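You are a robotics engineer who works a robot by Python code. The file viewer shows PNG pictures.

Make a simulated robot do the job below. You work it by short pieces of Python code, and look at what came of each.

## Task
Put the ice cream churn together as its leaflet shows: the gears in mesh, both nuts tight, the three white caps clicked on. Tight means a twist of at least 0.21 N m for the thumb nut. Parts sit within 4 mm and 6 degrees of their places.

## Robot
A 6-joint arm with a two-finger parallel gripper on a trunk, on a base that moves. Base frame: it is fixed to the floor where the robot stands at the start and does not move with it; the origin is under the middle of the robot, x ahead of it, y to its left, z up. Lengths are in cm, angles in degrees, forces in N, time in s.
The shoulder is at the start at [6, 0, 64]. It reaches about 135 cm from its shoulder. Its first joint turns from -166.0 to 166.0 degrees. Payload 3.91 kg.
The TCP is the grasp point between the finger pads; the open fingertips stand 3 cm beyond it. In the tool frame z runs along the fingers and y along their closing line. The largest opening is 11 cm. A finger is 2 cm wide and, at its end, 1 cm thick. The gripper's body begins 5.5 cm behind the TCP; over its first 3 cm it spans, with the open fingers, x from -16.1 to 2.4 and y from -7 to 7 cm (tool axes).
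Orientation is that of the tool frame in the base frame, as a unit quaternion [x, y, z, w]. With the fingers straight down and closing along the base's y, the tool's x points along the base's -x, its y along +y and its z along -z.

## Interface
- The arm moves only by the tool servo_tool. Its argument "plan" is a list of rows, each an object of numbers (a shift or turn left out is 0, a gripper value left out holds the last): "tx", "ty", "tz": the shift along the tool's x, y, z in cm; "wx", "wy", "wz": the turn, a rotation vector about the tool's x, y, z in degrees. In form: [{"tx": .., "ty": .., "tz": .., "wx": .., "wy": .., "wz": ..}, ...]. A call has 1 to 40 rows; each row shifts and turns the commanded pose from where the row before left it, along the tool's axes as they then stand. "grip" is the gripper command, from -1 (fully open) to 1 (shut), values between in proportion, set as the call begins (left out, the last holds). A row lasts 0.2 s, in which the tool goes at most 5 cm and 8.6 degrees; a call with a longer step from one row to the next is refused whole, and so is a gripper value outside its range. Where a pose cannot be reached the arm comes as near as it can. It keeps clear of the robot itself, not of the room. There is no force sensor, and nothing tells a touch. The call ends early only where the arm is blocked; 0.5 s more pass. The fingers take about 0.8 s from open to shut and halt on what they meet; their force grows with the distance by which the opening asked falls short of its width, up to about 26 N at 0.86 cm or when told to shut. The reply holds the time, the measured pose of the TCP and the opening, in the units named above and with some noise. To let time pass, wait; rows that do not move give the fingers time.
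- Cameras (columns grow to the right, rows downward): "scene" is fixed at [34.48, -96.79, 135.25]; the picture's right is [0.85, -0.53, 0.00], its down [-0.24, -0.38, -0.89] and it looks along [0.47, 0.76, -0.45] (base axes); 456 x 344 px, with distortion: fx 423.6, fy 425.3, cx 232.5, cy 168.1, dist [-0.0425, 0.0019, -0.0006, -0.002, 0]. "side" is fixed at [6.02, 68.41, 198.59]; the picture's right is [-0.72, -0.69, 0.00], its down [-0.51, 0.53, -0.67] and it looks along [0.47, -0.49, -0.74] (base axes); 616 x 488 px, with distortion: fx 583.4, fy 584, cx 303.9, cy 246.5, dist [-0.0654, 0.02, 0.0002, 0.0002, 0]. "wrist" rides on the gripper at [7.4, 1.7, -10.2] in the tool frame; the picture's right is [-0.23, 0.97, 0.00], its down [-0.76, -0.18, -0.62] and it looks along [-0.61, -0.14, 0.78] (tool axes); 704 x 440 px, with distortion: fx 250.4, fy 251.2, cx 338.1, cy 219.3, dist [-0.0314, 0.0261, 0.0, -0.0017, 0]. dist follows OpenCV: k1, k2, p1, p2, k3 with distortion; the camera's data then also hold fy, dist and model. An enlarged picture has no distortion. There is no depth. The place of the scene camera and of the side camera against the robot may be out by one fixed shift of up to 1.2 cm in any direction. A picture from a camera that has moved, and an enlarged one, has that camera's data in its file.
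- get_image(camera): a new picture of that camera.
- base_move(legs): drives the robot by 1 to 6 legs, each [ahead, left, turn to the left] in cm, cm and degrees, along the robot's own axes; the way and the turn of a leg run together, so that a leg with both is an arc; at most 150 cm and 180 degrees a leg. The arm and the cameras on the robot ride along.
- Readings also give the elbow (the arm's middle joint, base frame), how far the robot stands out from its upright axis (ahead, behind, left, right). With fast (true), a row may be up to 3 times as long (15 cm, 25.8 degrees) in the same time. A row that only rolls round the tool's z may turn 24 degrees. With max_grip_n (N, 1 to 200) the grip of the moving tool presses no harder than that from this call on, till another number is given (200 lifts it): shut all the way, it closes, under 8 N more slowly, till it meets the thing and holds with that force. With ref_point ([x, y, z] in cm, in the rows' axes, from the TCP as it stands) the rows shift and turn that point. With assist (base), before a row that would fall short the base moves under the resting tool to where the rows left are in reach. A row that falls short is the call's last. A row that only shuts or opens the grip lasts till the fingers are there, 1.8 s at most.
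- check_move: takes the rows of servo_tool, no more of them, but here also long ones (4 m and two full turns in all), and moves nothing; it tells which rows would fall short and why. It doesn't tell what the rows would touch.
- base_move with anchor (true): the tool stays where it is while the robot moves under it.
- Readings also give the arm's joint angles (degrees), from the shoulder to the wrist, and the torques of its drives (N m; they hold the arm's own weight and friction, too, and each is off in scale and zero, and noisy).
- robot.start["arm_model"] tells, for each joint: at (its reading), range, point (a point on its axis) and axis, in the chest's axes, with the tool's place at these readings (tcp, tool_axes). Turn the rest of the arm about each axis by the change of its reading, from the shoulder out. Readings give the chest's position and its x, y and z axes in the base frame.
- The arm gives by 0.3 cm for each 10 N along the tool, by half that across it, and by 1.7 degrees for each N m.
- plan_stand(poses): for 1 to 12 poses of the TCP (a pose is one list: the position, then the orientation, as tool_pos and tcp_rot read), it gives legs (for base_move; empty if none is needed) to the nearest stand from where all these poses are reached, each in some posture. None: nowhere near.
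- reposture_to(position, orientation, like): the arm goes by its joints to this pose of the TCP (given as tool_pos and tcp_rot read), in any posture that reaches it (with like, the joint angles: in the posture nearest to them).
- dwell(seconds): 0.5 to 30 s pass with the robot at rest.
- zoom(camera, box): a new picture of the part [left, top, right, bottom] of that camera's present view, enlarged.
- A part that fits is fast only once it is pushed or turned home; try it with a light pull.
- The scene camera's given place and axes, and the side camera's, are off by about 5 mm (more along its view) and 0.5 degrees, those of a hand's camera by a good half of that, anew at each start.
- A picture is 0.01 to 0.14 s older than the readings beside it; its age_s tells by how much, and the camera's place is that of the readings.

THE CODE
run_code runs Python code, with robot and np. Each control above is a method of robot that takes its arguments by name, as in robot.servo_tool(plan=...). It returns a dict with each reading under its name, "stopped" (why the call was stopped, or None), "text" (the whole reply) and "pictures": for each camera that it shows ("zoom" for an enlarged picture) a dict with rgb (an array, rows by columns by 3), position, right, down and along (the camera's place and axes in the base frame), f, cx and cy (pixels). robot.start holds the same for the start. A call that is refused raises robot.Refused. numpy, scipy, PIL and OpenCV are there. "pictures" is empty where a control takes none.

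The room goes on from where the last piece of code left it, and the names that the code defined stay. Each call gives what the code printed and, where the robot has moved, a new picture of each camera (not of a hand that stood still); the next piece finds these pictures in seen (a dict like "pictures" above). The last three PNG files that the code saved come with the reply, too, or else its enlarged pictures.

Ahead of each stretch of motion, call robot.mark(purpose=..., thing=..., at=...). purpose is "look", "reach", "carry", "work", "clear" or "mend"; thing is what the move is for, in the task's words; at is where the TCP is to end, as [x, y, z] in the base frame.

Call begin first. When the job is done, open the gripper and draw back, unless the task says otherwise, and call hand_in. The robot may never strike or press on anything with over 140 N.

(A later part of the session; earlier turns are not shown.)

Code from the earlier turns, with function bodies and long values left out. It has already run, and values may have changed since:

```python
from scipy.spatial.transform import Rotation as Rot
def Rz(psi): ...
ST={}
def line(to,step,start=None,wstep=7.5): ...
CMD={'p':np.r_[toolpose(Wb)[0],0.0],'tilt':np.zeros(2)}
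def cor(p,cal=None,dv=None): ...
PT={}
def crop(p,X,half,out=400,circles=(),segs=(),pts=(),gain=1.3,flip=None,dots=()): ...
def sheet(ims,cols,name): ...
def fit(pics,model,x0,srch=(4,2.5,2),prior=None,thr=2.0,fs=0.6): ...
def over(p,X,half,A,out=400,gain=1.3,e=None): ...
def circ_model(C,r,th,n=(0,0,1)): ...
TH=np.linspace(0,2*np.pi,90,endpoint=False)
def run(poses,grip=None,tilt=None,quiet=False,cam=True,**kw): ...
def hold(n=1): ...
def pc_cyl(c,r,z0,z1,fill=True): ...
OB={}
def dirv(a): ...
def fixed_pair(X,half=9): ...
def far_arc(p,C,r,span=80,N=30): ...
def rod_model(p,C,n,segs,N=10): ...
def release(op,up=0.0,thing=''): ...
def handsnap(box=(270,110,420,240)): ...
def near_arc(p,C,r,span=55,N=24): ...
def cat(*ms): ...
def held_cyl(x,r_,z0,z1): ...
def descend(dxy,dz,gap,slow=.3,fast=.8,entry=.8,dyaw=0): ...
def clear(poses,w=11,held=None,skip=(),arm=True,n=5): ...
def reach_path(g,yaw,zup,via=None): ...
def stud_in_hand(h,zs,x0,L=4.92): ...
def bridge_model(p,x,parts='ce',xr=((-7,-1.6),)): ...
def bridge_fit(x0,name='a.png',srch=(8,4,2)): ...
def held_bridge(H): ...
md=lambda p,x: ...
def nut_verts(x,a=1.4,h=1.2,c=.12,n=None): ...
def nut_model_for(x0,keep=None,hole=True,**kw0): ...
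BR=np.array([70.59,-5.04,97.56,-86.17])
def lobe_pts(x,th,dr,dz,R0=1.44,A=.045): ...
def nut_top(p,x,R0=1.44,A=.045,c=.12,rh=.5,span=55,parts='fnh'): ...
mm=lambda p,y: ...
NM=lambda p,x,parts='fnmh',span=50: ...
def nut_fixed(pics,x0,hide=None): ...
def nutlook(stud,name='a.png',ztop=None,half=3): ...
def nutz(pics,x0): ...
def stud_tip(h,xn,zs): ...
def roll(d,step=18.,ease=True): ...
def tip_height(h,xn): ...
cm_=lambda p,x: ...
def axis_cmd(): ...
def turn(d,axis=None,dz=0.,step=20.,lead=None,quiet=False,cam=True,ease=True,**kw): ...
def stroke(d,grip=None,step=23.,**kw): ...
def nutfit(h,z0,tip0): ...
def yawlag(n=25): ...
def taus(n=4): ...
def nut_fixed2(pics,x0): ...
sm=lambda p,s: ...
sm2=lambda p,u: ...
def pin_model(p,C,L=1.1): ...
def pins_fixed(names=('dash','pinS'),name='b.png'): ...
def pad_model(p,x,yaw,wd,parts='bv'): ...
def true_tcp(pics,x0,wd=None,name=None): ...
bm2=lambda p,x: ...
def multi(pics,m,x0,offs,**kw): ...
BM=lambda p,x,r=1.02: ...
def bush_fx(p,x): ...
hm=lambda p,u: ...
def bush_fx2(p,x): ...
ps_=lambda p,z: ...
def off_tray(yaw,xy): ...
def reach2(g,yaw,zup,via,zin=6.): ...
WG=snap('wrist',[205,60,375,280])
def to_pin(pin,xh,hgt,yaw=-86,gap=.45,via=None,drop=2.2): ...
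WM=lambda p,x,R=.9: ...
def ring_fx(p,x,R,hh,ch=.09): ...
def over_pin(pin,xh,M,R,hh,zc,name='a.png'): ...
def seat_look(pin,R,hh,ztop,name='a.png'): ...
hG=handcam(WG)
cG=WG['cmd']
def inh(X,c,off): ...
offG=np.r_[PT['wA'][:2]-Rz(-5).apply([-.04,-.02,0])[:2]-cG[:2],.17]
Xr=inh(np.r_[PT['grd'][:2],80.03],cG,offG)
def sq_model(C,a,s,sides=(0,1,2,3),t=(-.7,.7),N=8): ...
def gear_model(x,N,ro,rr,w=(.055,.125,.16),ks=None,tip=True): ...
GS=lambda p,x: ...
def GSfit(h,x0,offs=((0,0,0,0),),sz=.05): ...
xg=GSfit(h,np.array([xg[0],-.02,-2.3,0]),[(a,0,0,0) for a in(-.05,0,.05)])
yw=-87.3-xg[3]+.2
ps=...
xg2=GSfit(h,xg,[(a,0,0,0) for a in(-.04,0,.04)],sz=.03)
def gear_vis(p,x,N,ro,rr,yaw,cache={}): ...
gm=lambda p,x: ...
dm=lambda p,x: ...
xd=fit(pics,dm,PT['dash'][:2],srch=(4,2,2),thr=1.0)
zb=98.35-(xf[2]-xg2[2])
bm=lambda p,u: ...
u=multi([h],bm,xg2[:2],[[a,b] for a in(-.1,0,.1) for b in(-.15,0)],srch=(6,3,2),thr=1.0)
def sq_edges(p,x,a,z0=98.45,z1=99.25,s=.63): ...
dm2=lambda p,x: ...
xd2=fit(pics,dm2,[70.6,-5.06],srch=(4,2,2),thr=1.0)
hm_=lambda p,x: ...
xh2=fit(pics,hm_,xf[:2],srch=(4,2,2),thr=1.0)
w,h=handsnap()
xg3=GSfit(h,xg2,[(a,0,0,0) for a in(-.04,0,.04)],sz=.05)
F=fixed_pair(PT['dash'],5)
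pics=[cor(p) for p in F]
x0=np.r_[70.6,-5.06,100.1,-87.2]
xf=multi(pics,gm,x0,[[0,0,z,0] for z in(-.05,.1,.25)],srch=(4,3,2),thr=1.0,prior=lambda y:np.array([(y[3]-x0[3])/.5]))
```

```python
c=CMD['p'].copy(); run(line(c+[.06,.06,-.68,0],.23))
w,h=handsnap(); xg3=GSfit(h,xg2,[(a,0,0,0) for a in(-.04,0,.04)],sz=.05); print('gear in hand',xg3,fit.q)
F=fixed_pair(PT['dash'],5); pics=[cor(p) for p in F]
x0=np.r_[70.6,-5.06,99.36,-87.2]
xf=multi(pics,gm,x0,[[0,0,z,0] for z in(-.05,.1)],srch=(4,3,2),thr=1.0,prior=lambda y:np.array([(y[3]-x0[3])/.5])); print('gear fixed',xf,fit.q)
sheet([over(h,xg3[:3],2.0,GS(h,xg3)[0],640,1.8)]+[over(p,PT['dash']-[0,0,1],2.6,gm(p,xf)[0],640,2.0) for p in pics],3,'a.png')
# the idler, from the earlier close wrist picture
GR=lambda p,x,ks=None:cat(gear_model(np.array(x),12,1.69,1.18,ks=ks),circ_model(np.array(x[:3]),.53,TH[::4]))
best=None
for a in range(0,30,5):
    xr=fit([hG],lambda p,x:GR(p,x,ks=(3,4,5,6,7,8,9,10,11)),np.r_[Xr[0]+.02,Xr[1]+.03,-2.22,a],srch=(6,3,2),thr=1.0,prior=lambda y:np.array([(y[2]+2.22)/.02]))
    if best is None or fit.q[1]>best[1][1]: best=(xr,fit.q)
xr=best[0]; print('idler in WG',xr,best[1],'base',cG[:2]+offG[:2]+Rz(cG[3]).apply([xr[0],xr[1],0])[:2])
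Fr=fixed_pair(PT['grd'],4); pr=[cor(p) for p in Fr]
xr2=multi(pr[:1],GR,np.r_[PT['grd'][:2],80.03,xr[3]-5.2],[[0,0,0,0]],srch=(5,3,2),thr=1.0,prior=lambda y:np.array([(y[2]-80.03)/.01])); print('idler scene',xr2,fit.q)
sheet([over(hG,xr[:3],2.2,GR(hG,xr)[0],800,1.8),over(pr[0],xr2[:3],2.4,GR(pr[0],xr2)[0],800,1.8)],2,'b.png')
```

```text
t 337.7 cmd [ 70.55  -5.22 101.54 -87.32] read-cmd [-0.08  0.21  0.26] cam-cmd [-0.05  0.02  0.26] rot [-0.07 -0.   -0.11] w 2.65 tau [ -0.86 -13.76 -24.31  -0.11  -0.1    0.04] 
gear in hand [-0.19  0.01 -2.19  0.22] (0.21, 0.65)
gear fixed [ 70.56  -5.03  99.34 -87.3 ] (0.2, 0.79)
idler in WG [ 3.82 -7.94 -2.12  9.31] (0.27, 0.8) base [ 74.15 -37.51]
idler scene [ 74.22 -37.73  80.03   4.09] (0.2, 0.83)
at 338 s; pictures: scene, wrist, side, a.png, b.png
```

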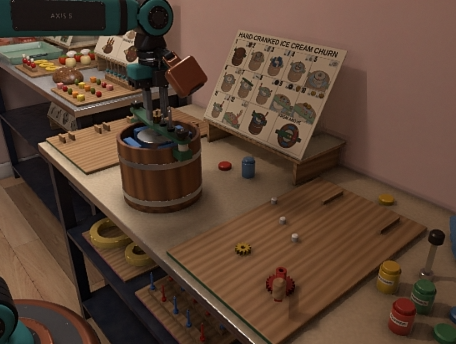

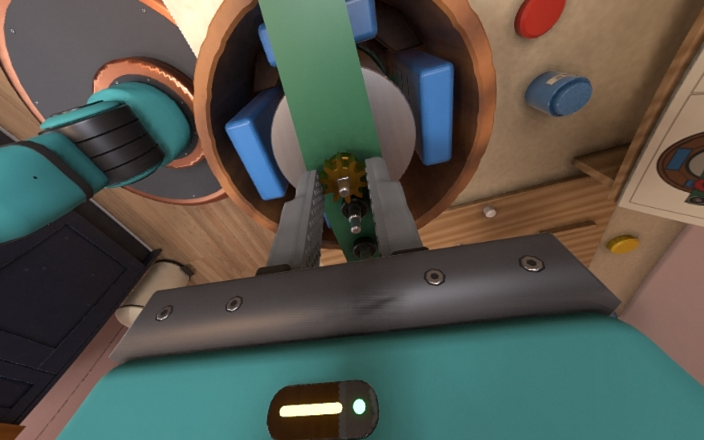

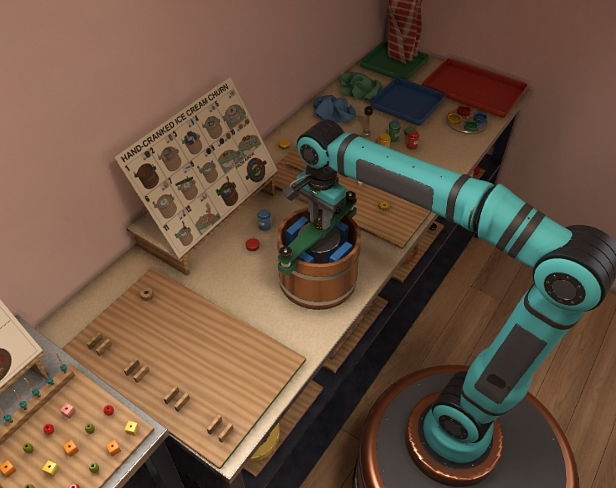

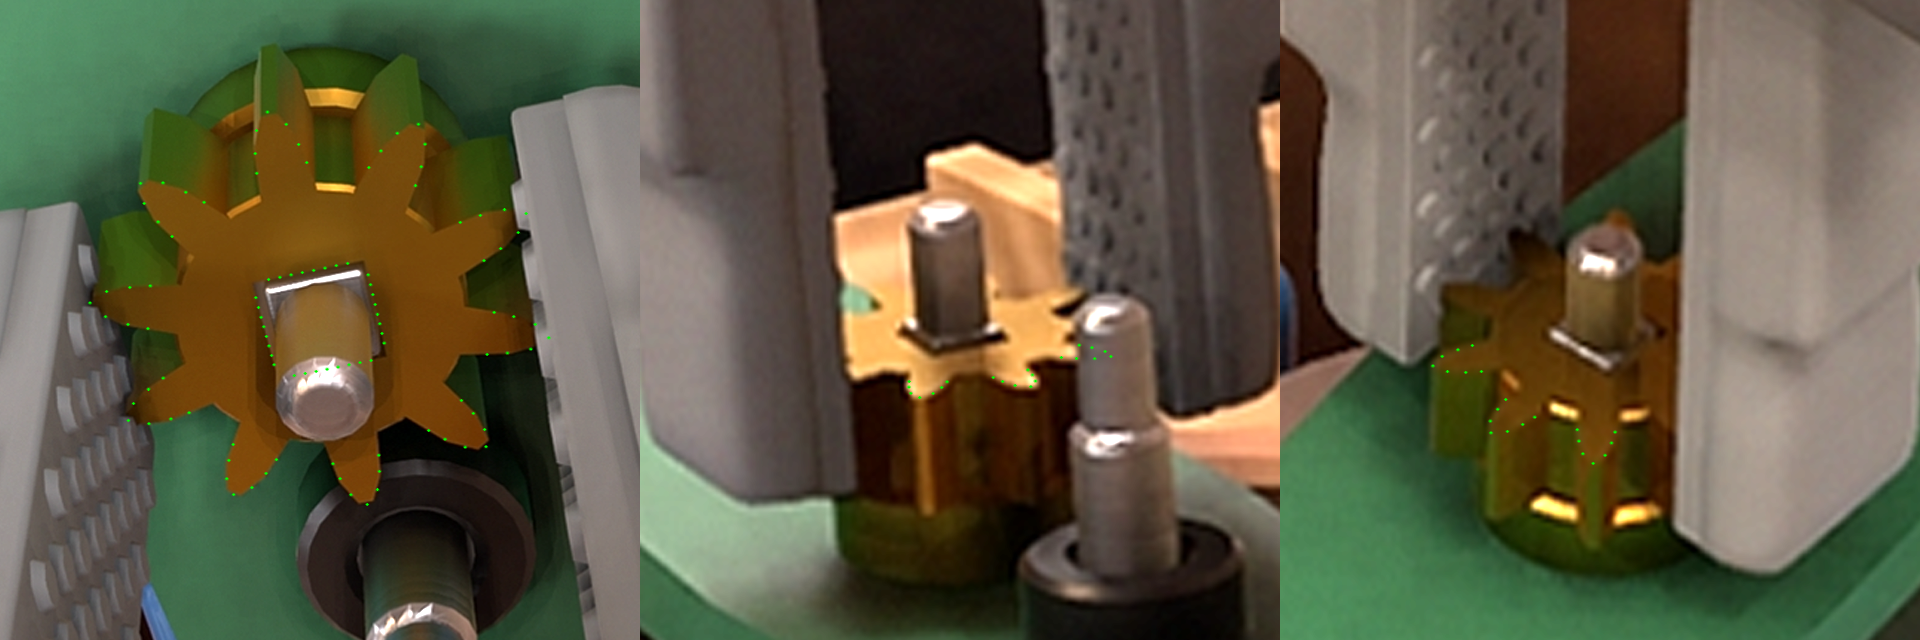

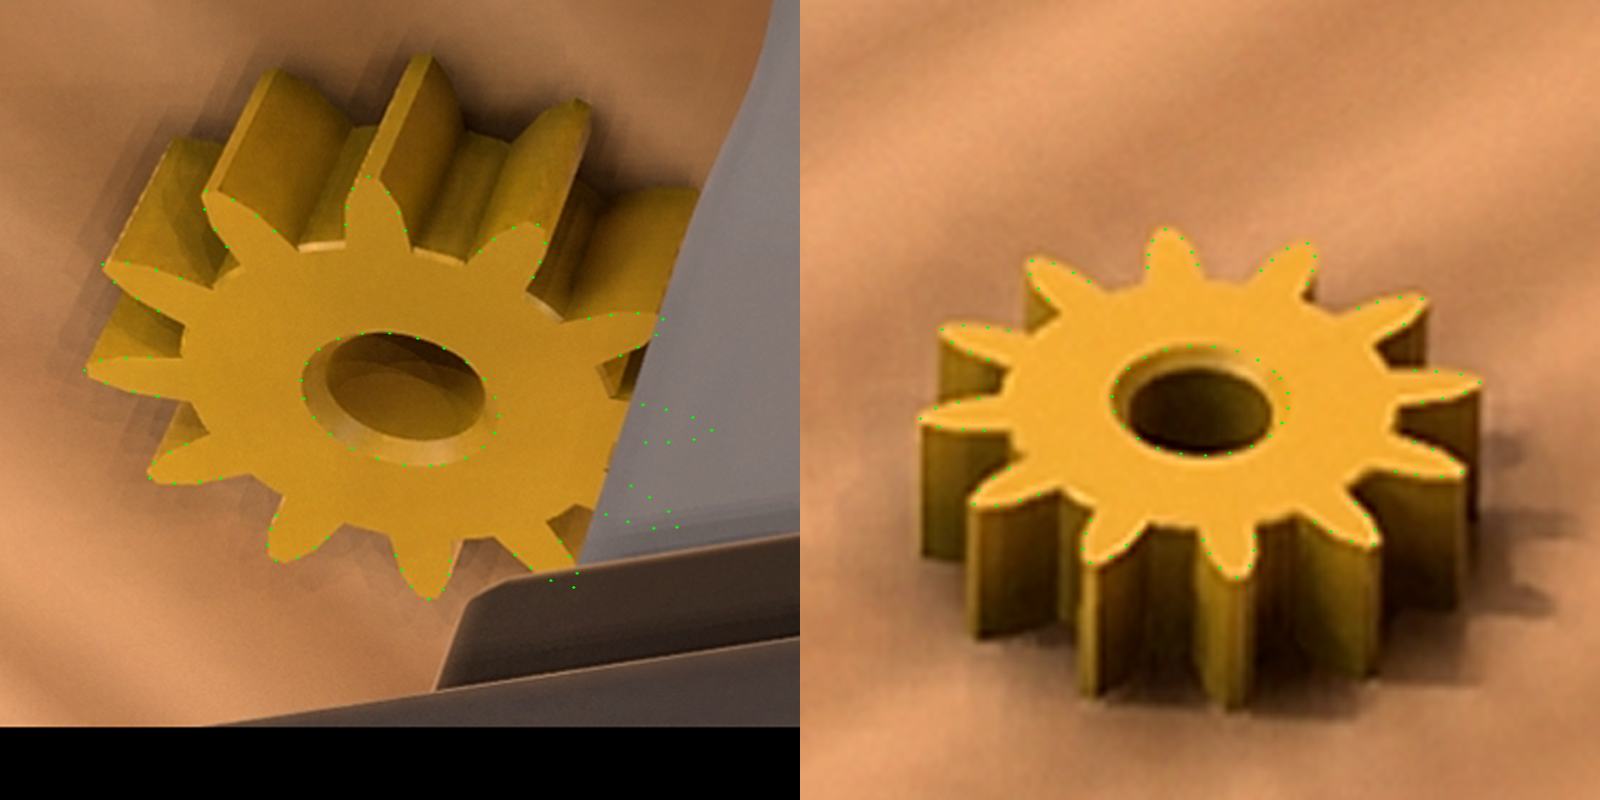

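```python
OB['gsq']=pc_cyl(BR[:2],1.45,98.35,99.35); PT['grd']=np.array([74.22,-37.66,80.03])
yw=-70.8; g=np.r_[PT['grd'][:2]-np.array([-.04,.11]),82.25]
ps=reach2(g,yw,106.5,[(78.5,-7.5,107.3,-86,4),(78,-27,103,-76,6)],zin=8)
m_=clear(ps,w=4.8,skip=('gsq','bridge','bush'),n=7)
GRs=lambda p,x:GR(p,x)
def GRfit(h,x0,offs=((0,0,0,0),),sz=.05): return multi([h],GRs,x0,[np.array(o) for o in offs],srch=(6,3,2),thr=1.0,prior=lambda y:np.array([(y[2]-x0[2])/sz]))
if m_>2:
    release(4.8,0,'square-hole gear')
    robot.mark(purpose='reach',thing='round-hole gear',at=list(g))
    run(ps)
    w,h=handsnap(); xg=GRfit(h,np.array([0,0,-2.33,15]),[(a,b,0,0) for a in(-.1,0,.1) for b in(-.1,0,.1)]); print('gear in hand',xg,fit.q)
    F=fixed_pair(PT['grd'],4); pics=[cor(p) for p in F]; FB=fixed_pair(PT['dash'],4); pB=[cor(p) for p in FB]
    xs=fit(pB,GS,np.r_[70.58,-5.05,99.34,-87.3],srch=(4,3,2),thr=1.0); print('square gear',xs,fit.q)
    sheet([over(h,xg[:3],3,GRs(h,xg)[0],640,1.8)]+[over(p,xs[:3],3,GS(p,xs)[0],640,gain=2.0) for p in pB],3,'a.png')
```

```text
rows 20 clear: [('finger', 'grd', 0.61, 19.5), ('finger', 'wA', 1.9, 0.0), ('finger', 'dash', 1.92, 0.0), ('finger', 'pinS', 2.37, 0.0), ('finger', 'lid', 3.17, 0.0), ('finger', 'nutA', 3.36, 10.0), ('finger', 'pinL', 3.45, 6.5)] | body/arm [('body', 'pinL', 4.2), ('body', 'crank', 4.5), ('body', 'nutA', 5.2)]
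t 343.5 cmd [ 74.26 -37.77  82.25 -70.8 ] read-cmd [-0.12  0.07  0.15] cam-cmd [-0.14 -0.07  0.25] rot [ 0.24 -0.16 -0.47] w 4.78 tau [ -0.93 -28.83 -24.18   0.01  -0.12   0.02] 
gear in hand [-0.05  0.05 -2.18 15.33] (0.24, 0.74)
square gear [ 70.56  -5.05  99.34 -87.3 ] (0.28, 0.34)
at 344 s; pictures: scene, wrist, side, a.png
```

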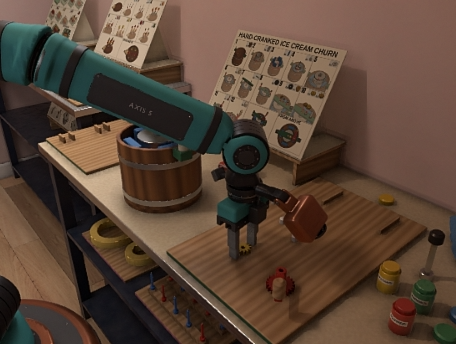

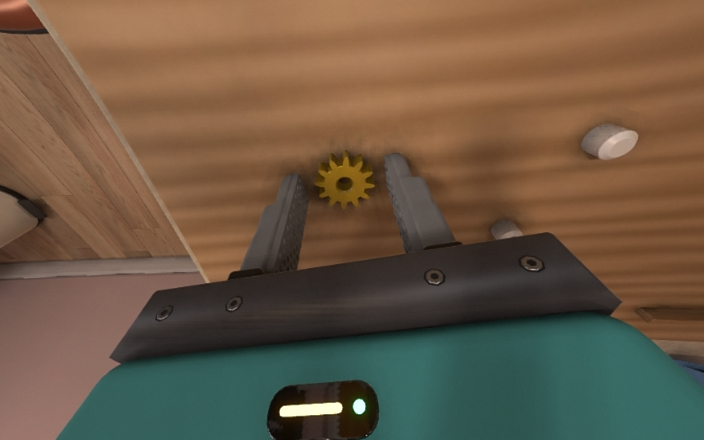

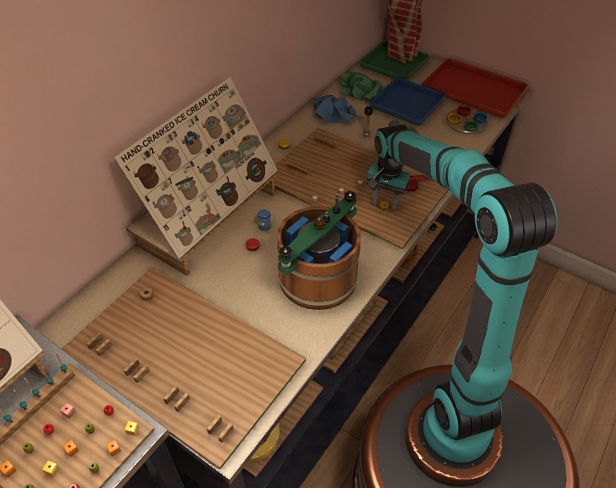

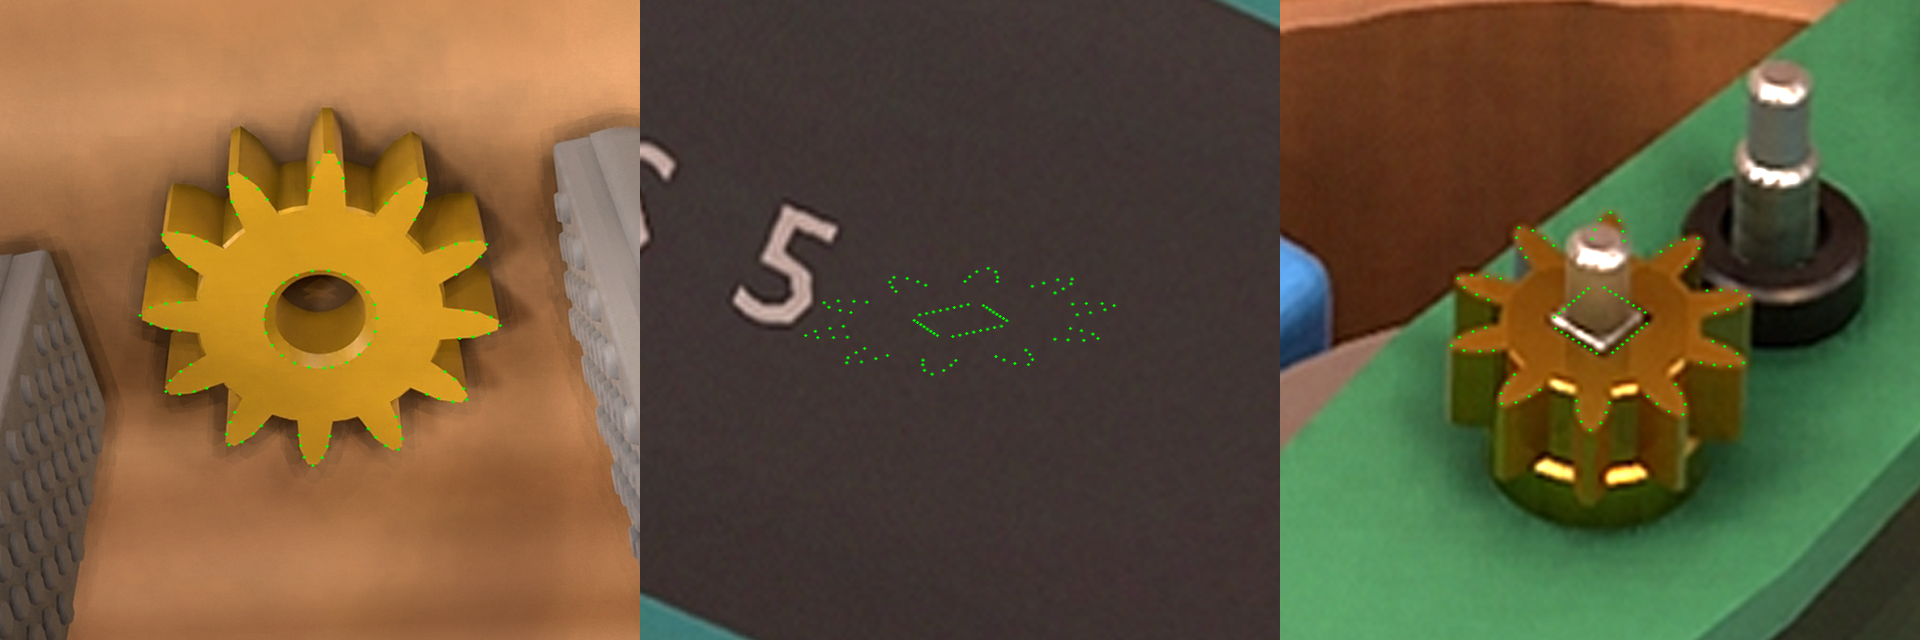

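```python
run(hold(),grip=0)
w,h=handsnap(); xg=GRfit(h,np.array([xg[0],0,-2.22,15]),[(a,0,0,0) for a in(-.05,0,.05)]); print('gear in hand',xg,fit.q)
def mesh_angle(c1,a1,n1,c2,n2):
    """direction of gear 2's gap that faces gear 1, given gear 1's tooth angle"""
    L=np.degrees(np.arctan2(c2[1]-c1[1],c2[0]-c1[0])); e=(a1-L+180./n1)%(360./n1)-180./n1; return L-e*n1/n2
gap=mesh_angle([70.565,-5.05],-87.3,10,PT['pinS'],12); yw=gap-(xg[3]-15)+.2; print(gap,yw)
OBK=np.array([.03,.11,.18])
ps,tg,zc=to_pin('pinS',xg,1.0,yaw=yw,gap=.4,via=[(77,-30,103,-74,6),(80.5,-12,107,-80,4)])
m_=clear(ps,w=3.3,held=held_cyl([xg[0],0],1.7,-3.25,-2.25),skip=('grd',),n=7)
if m_>2 and ST['w']>3:
    robot.mark(purpose='carry',thing='round-hole gear',at=[PT['pinS'][0],PT['pinS'][1],101.6])
    run(ps)
    w,h=handsnap(box=(270,80,420,240)); xg2=GRfit(h,xg,[(a,0,0,0) for a in(-.04,0,.04)],sz=.03); print('gear in hand',xg2,fit.q)
    F=fixed_pair(PT['pinS'],5); pics=[cor(p) for p in F]
    sheet([over(h,xg2[:3]-[1.2,0,1.5],3.6,GRs(h,xg2)[0],640,1.8)]+[crop(p,PT['pinS'],3.6,640,gain=2.0) for p in pics],3,'a.png')
```

```text
t 344.2 cmd [ 74.26 -37.77  82.25 -70.8 ] read-cmd [-0.11  0.1   0.18] cam-cmd [-0.13 -0.04  0.29] rot [ 0.28 -0.1  -0.47] w 3.2 tau [ -0.41 -27.76 -23.26  -0.04  -0.22   0.02] 
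gear in hand [-0.01  0.01 -2.22 15.28] (0.26, 0.7)
-82.88244717320384 -82.96095972105933
rows 19 clear: [('held', 'pinS', 0.45, 19.0), ('held', 'dash', 0.89, 19.0), ('finger', 'pinS', 1.42, 19.0), ('held', 'gsq', 1.45, 19.0), ('held', 'pinL', 1.77, 17.0), ('finger', 'pinL', 1.86, 15.5), ('finger', 'gsq', 1.92, 19.0)] | body/arm [('body', 'crank', 4.5), ('body', 'nutA', 5.7), ('body', 'bridge', 5.8)]
t 349.1 cmd [ 70.77  -7.91 103.85 -82.96] read-cmd [-0.02 -0.03  0.22] cam-cmd [0.09 0.06 0.21] rot [-0.03 -0.03  0.05] w 3.18 tau [  0.26 -14.17 -25.96  -0.05  -0.16  -0.03] 
gear in hand [-0.05  0.01 -2.21 15.04] (0.43, 0.21)
at 349 s; pictures: scene, wrist, side, a.png
```

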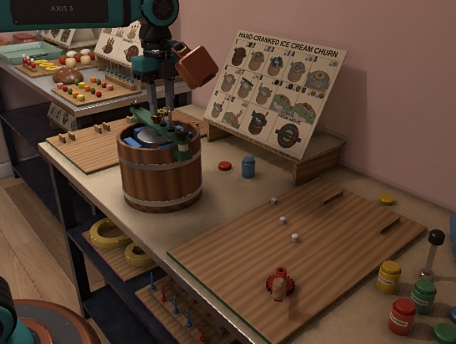

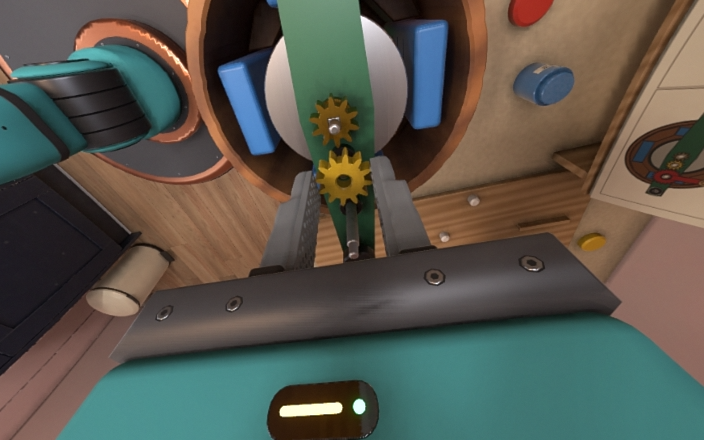

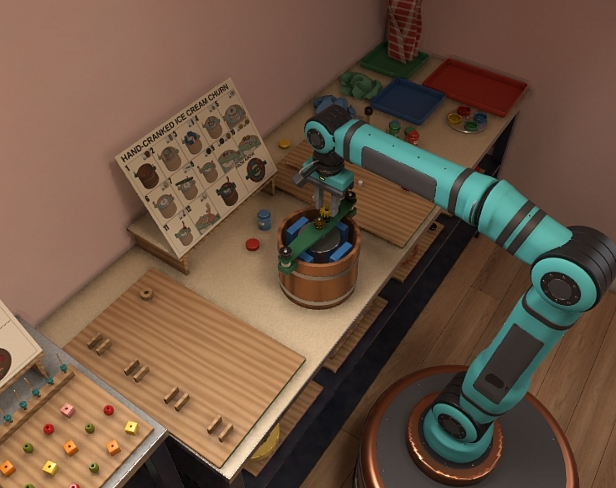

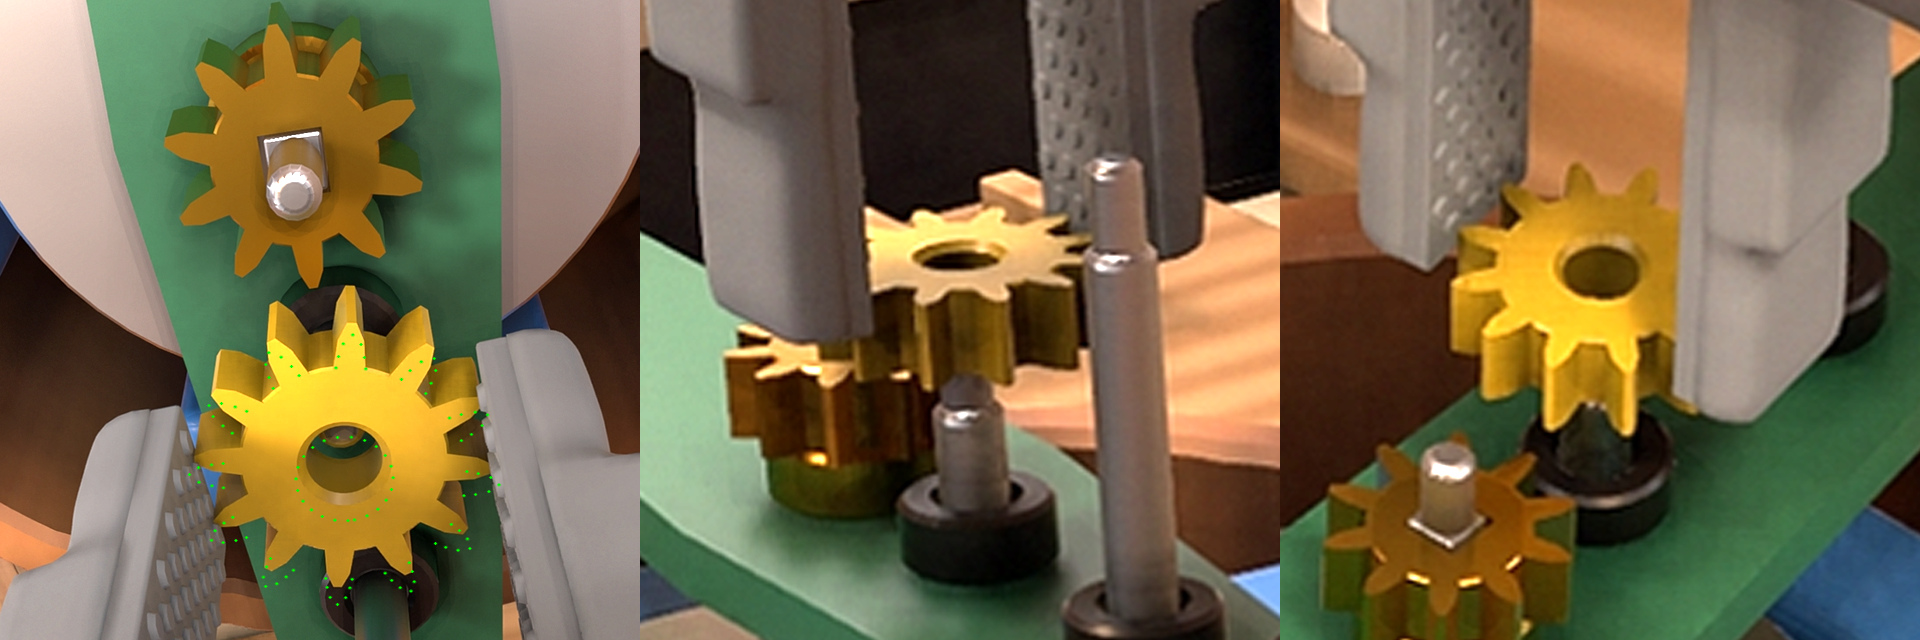

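```python
def tilt_m(m,x,rx,ry):
    A,B,O=m; R=Rot.from_rotvec([rx,ry,0],degrees=True); c=np.array(x[:3]); return R.apply(A-c)+c,R.apply(B-c)+c,R.apply(O)
GRt=lambda p,x:tilt_m(GR(p,x[:4]),x,x[4],x[5])
xh=multi([h],GRt,np.r_[-.01,0,-2.6,15.2,0,0],[[a,0,z,0,0,t] for a in(-.1,0,.1) for z in(-.1,.1) for t in(-5,0,5)],srch=(8,4,2),thr=1.0); print('in hand',xh,fit.q)
GRv=lambda p,x:tilt_m(cat(gear_model(np.array(x[:4]),12,1.69,1.18,ks=(10,11,0,4,5,6) if p['cam']=='scene' else (4,5,6,7,11,0)),circ_model(np.array(x[:3]),.53,TH[::4])),x,x[4],x[5])
xf=multi(pics,GRv,np.r_[70.83,-7.8,101.4,yw+15.2,0,0],[[0,0,z,0,t,0] for z in(-.1,0,.1) for t in(-4,0,4)],srch=(6,3,2),thr=1.0); print('fixed',xf,fit.q)
sheet([over(h,xh[:3],2.4,GRt(h,xh)[0],640,1.8)]+[over(p,xf[:3],2.4,GRv(p,xf)[0],640,gain=2.0) for p in pics],3,'a.png')
```

```text
in hand [-0.01  0.   -2.62 15.05 -0.47 -0.44] (0.2, 0.75)
fixed [ 70.85  -7.83 101.19 -67.86  -0.48   0.18] (0.18, 0.77)
at 349 s; pictures: a.png
```

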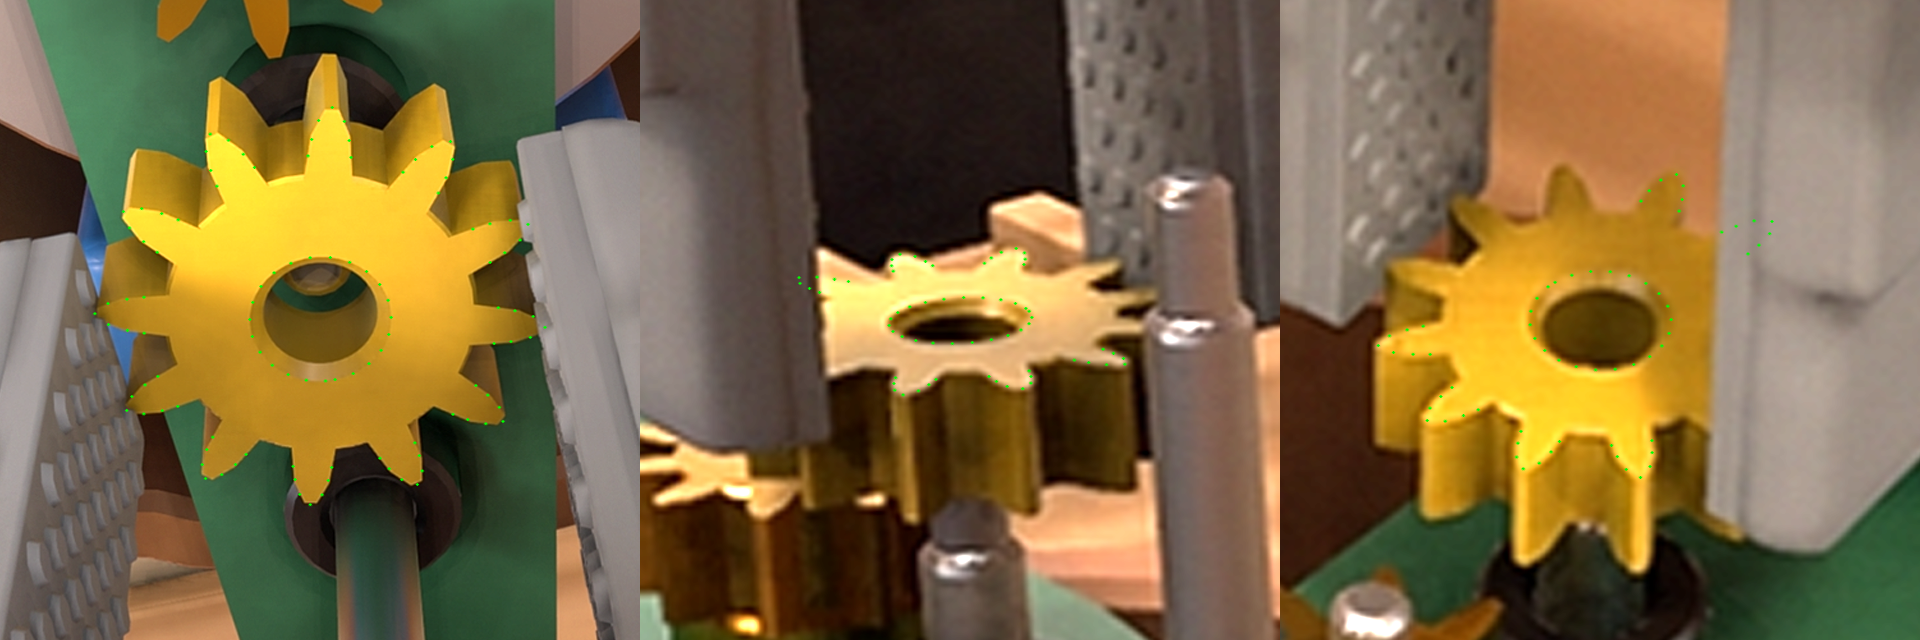

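```python
w,h=handsnap(box=(270,80,420,240)); F=fixed_pair(PT['pinS'],5); pics=[cor(p) for p in F]
xh2=multi([h],GRt,xh,[[0,0,z,0,0,0] for z in(0,-.2,-.4)],srch=(8,4,2),thr=1.0); print('in hand',xh2,fit.q)
xf2=multi(pics,GRv,xf,[[0,0,z,0,0,0] for z in(0,-.2)],srch=(6,3,2),thr=1.0); print('fixed',xf2,fit.q)
zs=99.34-(xf2[2]-xh2[2])
xs=multi([h],GS,np.r_[-2.76,-.12,zs,-4.4],[[a,b,0,0] for a in(-.1,0,.1) for b in(-.1,0,.1)],srch=(6,3,2),thr=1.0,prior=lambda y:np.array([(y[2]-zs)/.1])); print('square gear in hand',xs,fit.q,zs)
print('gap wanted in hand',mesh_angle(xs[:2],xs[3],10,xh2[:2],12),'is',xh2[3]-15)
sheet([over(h,xh2[:3]-[1.2,0,1.5],3.6,np.vstack([GRt(h,xh2)[0],GS(h,xs)[0]]),640,1.8)]+[over(p,xf[:3],2.4,GRv(p,xf2)[0],640,gain=2.0) for p in pics],3,'a.png')
```

```text
in hand [-0.    0.   -2.62 15.06 -0.42 -0.45] (0.21, 0.67)
fixed [ 70.86  -7.83 101.18 -67.78  -0.46   0.25] (0.18, 0.77)
square gear in hand [-2.76  0.06 -4.44 -4.52] (0.23, 0.6) -4.465412935552038
gap wanted in hand 1.532874181247781 is 0.05762237131066961
at 349 s; pictures: a.png
```

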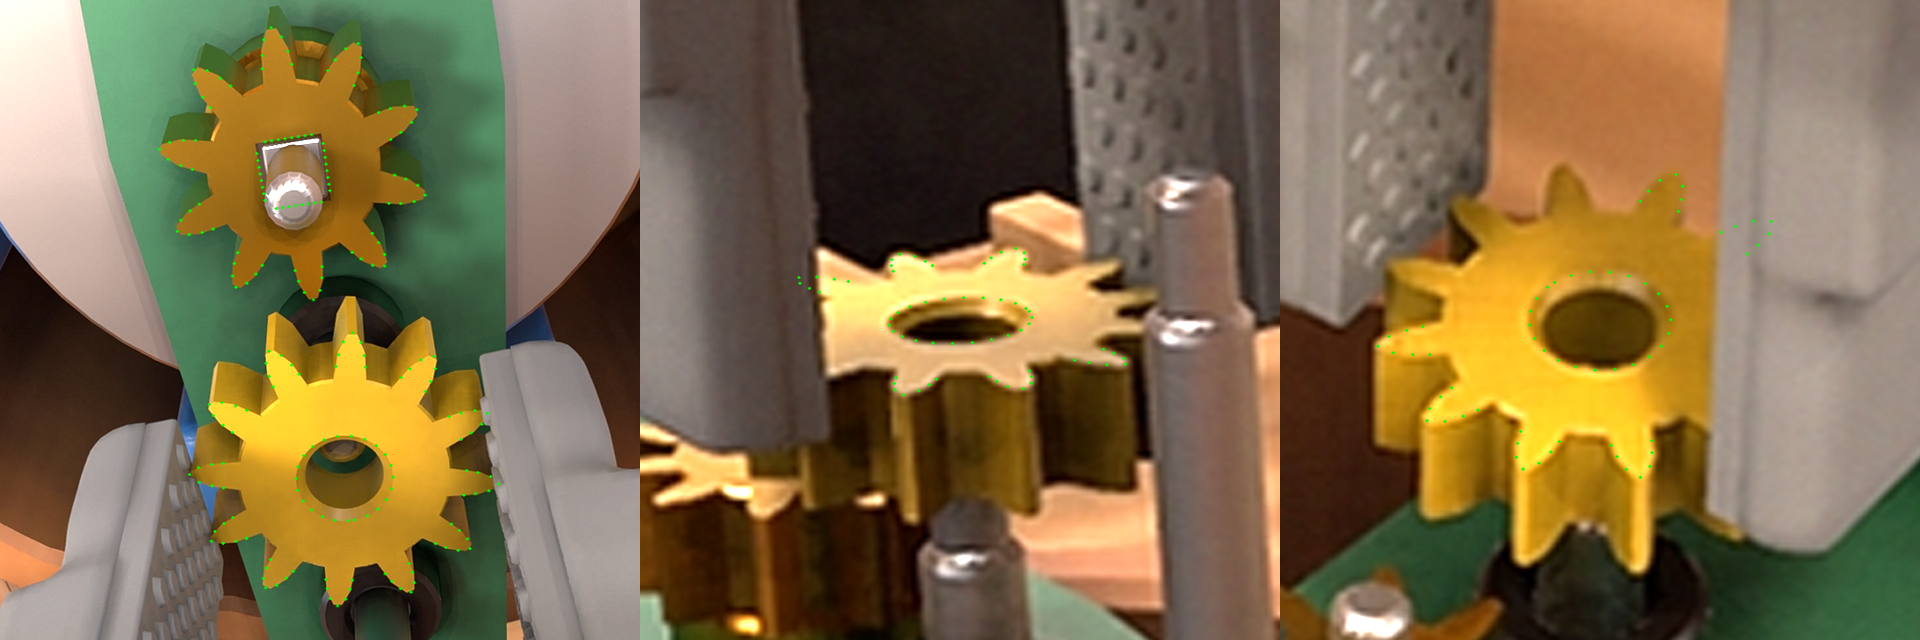

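```python
c=CMD['p'].copy(); a=c+[-.04,.04,-.5,.4]; e=a+[0,0,-1.36,0]
run(line(a,.3)+line(e,.23,start=a))
w,h=handsnap(box=(270,80,420,240)); F=fixed_pair(PT['pinS'],5); pics=[cor(p) for p in F]
xh3=multi([h],GRt,xh2,[[0,0,z,0,0,0] for z in(0,.2,-.2)],srch=(8,4,2),thr=1.0); print('in hand',xh3,fit.q)
xf3=multi(pics,GRv,np.r_[70.82,-7.79,99.35,xf2[3]+.4,0,0],[[0,0,z,0,0,0] for z in(0,.15)],srch=(6,3,2),thr=1.0); print('fixed',xf3,fit.q)
sheet([over(h,xh3[:3]-[1.2,0,0],3.2,GRt(h,xh3)[0],640,1.8)]+[over(p,xf3[:3],3.2,GRv(p,xf3)[0],640,gain=2.0) for p in pics],3,'a.png')
```

```text
t 351.1 cmd [ 70.73  -7.87 101.99 -82.56] read-cmd [-0.01  0.18  0.25] cam-cmd [-0.09  0.09  0.24] rot [ 0.06 -0.06 -0.41] w 3.18 tau [ -0.09 -14.45 -23.74  -0.34   0.47   0.04] 
in hand [-0.    0.   -2.63 15.08 -0.38 -0.37] (0.21, 0.64)
fixed [ 70.79  -7.82  99.38 -67.74  -0.42   0.11] (0.23, 0.72)
at 351 s; pictures: scene, wrist, side, a.png
```

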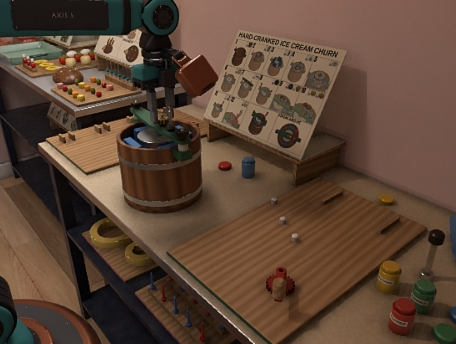

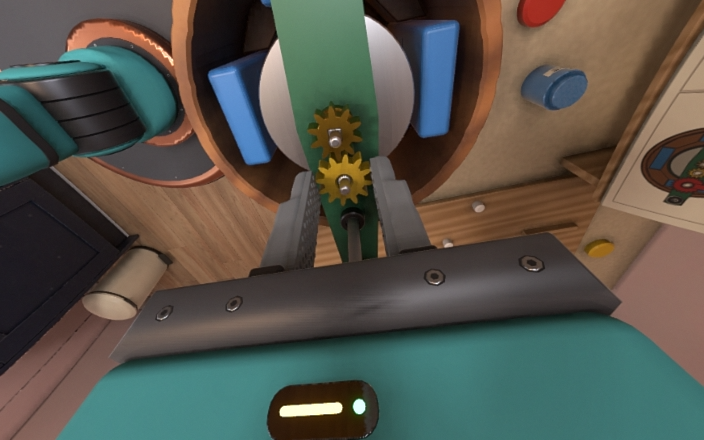

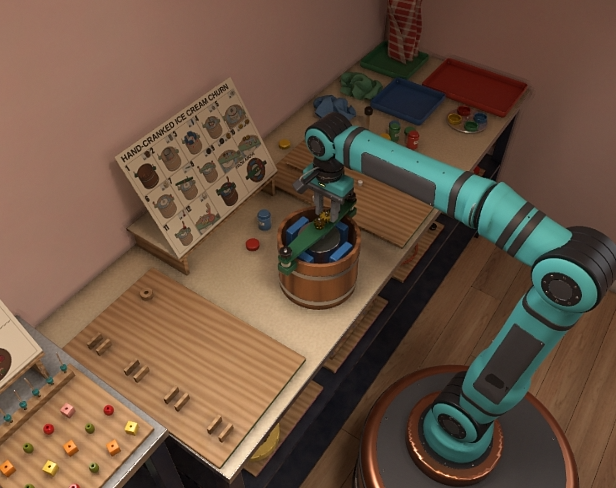

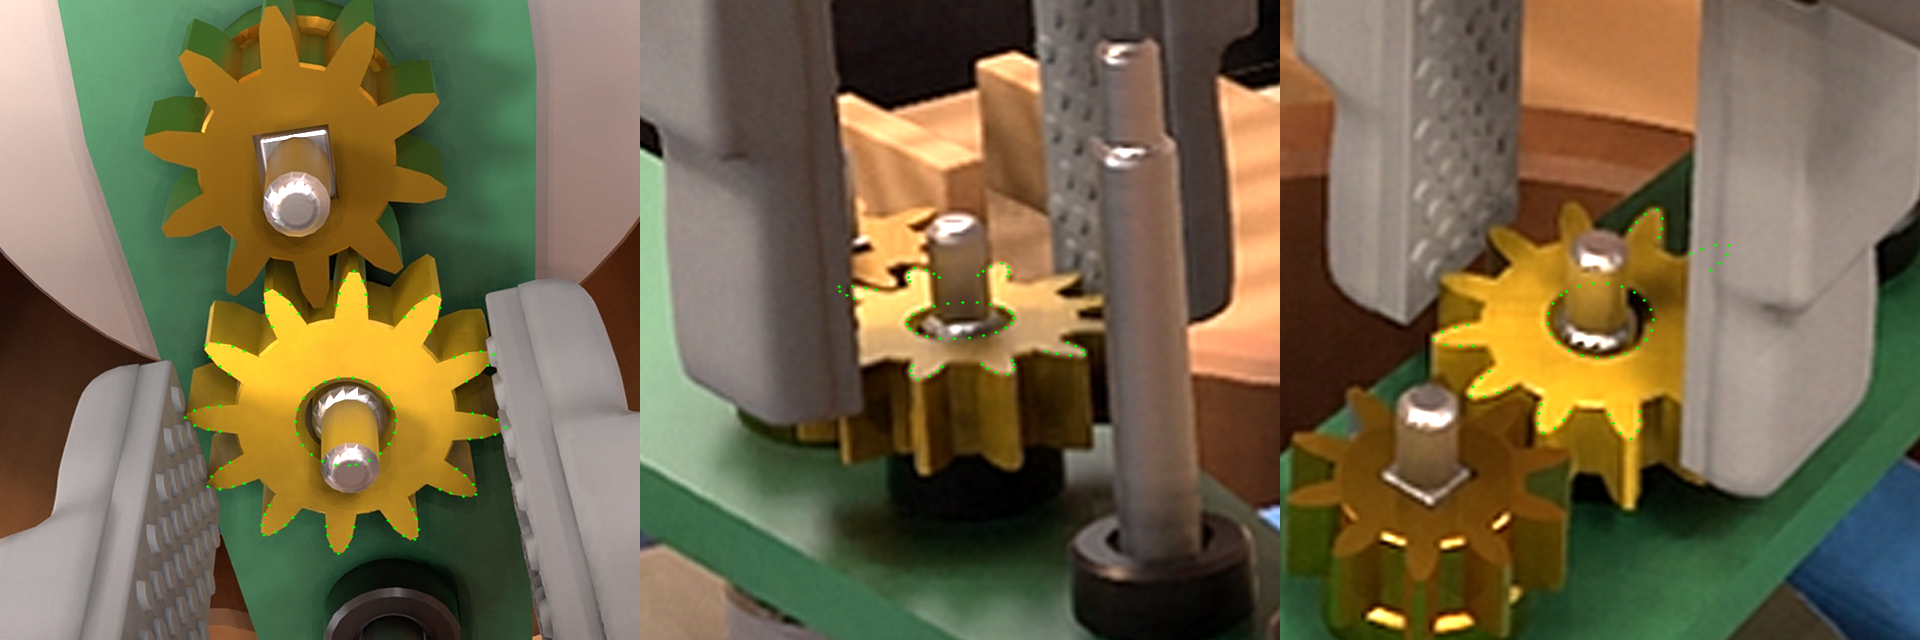

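```python
OB['grd']=pc_cyl(PT['pinS'][:2],1.7,98.35,99.38)
FC=fixed_pair(PT['crank']-[2,2,0],8); pC=[cor(p) for p in FC]
CG=lambda p,x,ks=None:gear_model(np.array(x),20,2.69,2.18,w=(.06,.13,.17),ks=ks)
ks=[k for k in range(20) if k not in(19,0,1,9,10,11)]
xc=fit(pC[:1],lambda p,x:CG(p,np.r_[x[:2],80.03,x[2]],ks),[74.3,-50.25,228.3],srch=(4,3,2),thr=1.0); print('crank gear',xc,fit.q)
zt=fit(pC[:1],lambda p,z:cat(circ_model(np.r_[xc[:2],z[0]],z[1],TH[::3]),circ_model(np.r_[xc[:2],z[0]],z[2],TH[::3])),[83.0,.92,.53],srch=(5,3,2),thr=1.0); print('hub top',zt,fit.q)
u_=np.r_[dirv(xc[2]),0]; v_=np.r_[dirv(xc[2]+90),0]; C=np.r_[xc[:2],0]
arm=[[C+u_*a+v_*b+[0,0,z] for a,b in((.8,-.65),(7.2,-.65),(7.2,.65),(.8,.65))] for z in(82.9,82.2)]
kn=[(C+u_*6.5+[0,0,86.5],1.1),(C+u_*6.5+[0,0,82.9],1.1),(C+[0,0,zt[0]],1.0)]
WC=dict(WG); 
sheet([crop(p,PT['crank']-[2,2.3,0],5.5,900,gain=2.2,segs=arm,circles=kn) for p in pC],2,'a.png')
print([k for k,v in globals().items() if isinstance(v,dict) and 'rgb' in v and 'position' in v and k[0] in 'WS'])
```

```text
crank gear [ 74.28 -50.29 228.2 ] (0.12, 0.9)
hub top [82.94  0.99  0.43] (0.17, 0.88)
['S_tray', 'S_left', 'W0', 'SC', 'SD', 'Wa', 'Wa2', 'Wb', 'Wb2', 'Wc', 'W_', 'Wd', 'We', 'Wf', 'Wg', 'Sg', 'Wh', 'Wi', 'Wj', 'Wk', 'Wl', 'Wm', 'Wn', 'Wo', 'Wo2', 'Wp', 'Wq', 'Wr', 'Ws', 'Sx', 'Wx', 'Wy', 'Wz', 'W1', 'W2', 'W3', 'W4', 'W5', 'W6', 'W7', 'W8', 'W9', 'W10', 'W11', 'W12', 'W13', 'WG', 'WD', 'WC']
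at 351 s; pictures: a.png
```

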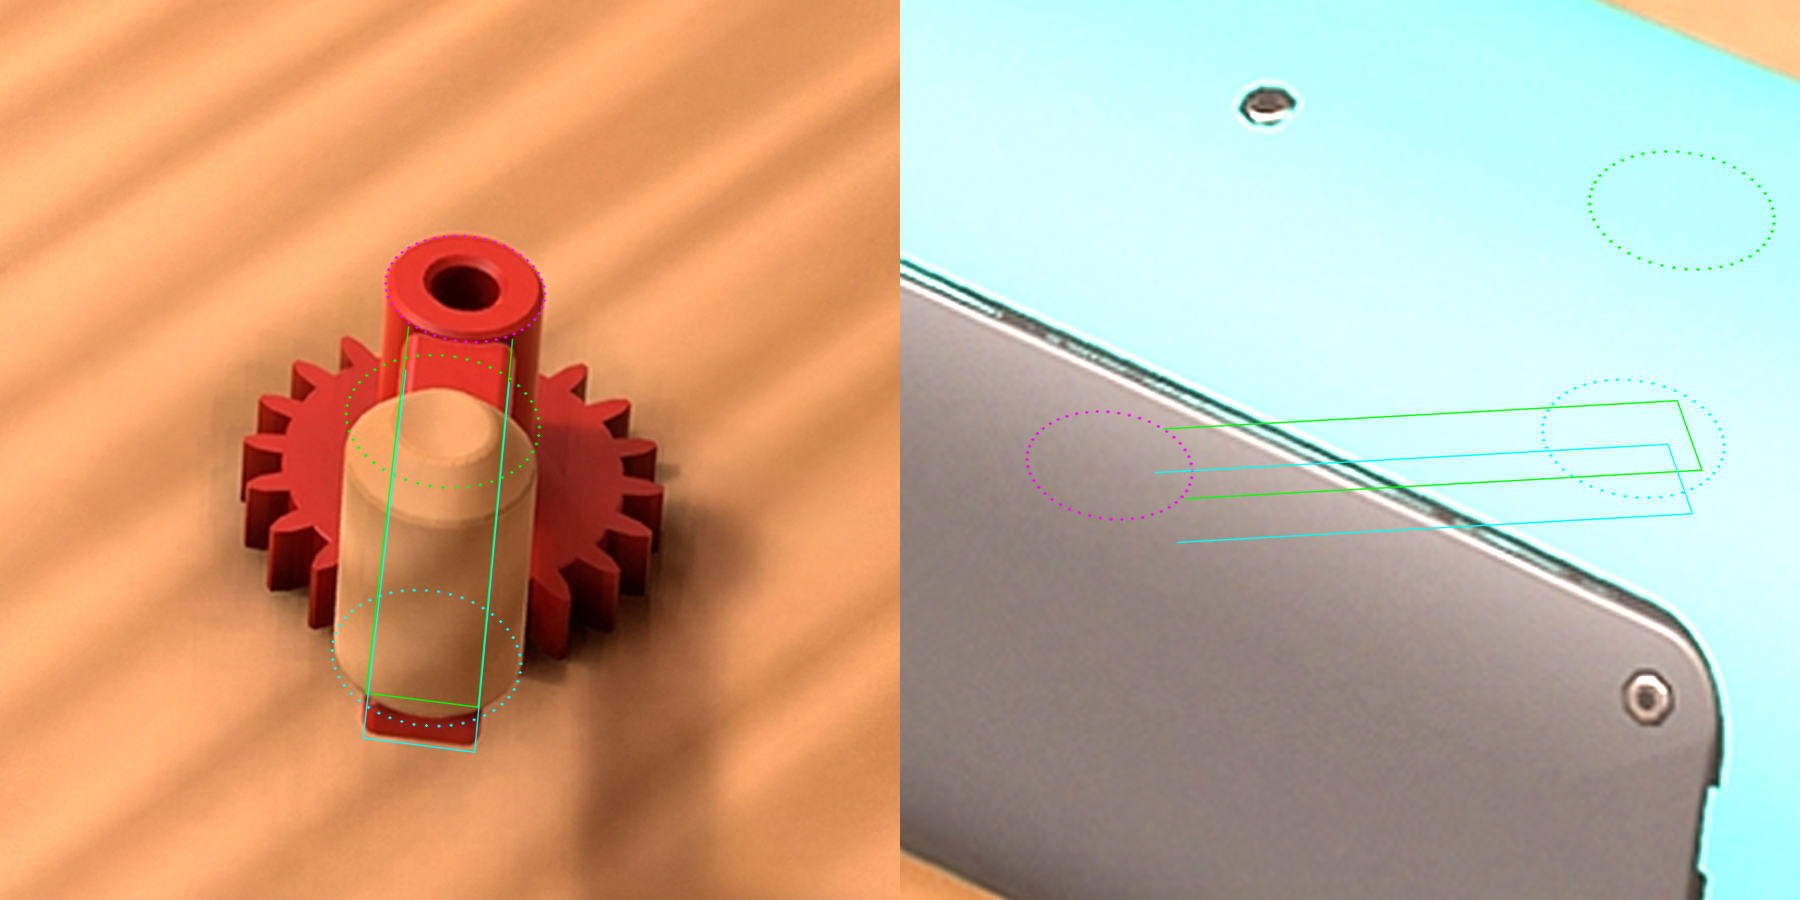

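```python
PT['crank']=np.r_[xc[:2],83.03]
yw=-131.6; g=np.r_[xc[:2]+2.15*dirv(228.2)-np.array([0,.11]),84.35]
ps=reach2(g,yw,107.0,[(79.5,-9,107.6,-86,4),(77,-36,102,-115,8)],zin=8)
m_=clear(ps,w=4.6,skip=('grd','bridge','wA'),n=7)
CM=lambda p,x:cat(CG(p,np.r_[x[:2],x[2]-3,x[3]],ks=(6,7,8,9,10,11,12,13,14)),far_arc(p,np.array(x[:3]),.53,70,16),near_arc(p,np.array(x[:3]),.91,80,24),near_arc(p,np.array(x[:3])-[0,0,.09],1.0,80,24))
if m_>2:
    release(4.6,0,'round-hole gear')
    robot.mark(purpose='reach',thing='crank',at=list(g))
    run(ps)
    w,h=handsnap(box=(260,40,430,260))
    xk=multi([h],CM,[-2.15,0,-1.47,0],[[a,b,0,0] for a in(-.1,0,.1) for b in(-.1,0,.1)],srch=(6,3,2),thr=1.0); print('crank in hand',xk,fit.q)
    F=fixed_pair(np.r_[g[:2],82],6); pics=[cor(p) for p in F]
    sheet([over(h,xk[:3]+[.5,0,-1],4,CM(h,xk)[0],640,1.8)]+[crop(p,np.r_[g[:2],82],5,640,gain=2.0) for p in pics],3,'a.png')
```

```text
rows 23 clear: [('finger', 'gsq', 1.31, 0.0), ('finger', 'crank', 1.49, 23.0), ('finger', 'bush', 1.84, 0.0), ('finger', 'pinS', 1.85, 0.0), ('finger', 'pinL', 2.03, 5.0), ('finger', 'dash', 2.4, 0.0), ('finger', 'wB', 2.87, 0.0)] | body/arm [('body', 'crank', 3.5), ('body', 'pinL', 4.3), ('body', 'dash', 7.2)]
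t 357.2 cmd [  72.85  -52.     84.35 -131.6 ] read-cmd [-0.22  0.06 -0.07] cam-cmd [-0.34 -0.07 -0.17] rot [ 0.33 -0.03 -0.03] w 4.58 tau [ -0.34 -35.67 -24.62  -0.13   0.03   0.06] 
crank in hand [-2.24  0.09 -1.24 -0.48] (0.48, 0.62)
at 357 s; pictures: scene, wrist, side, a.png
```

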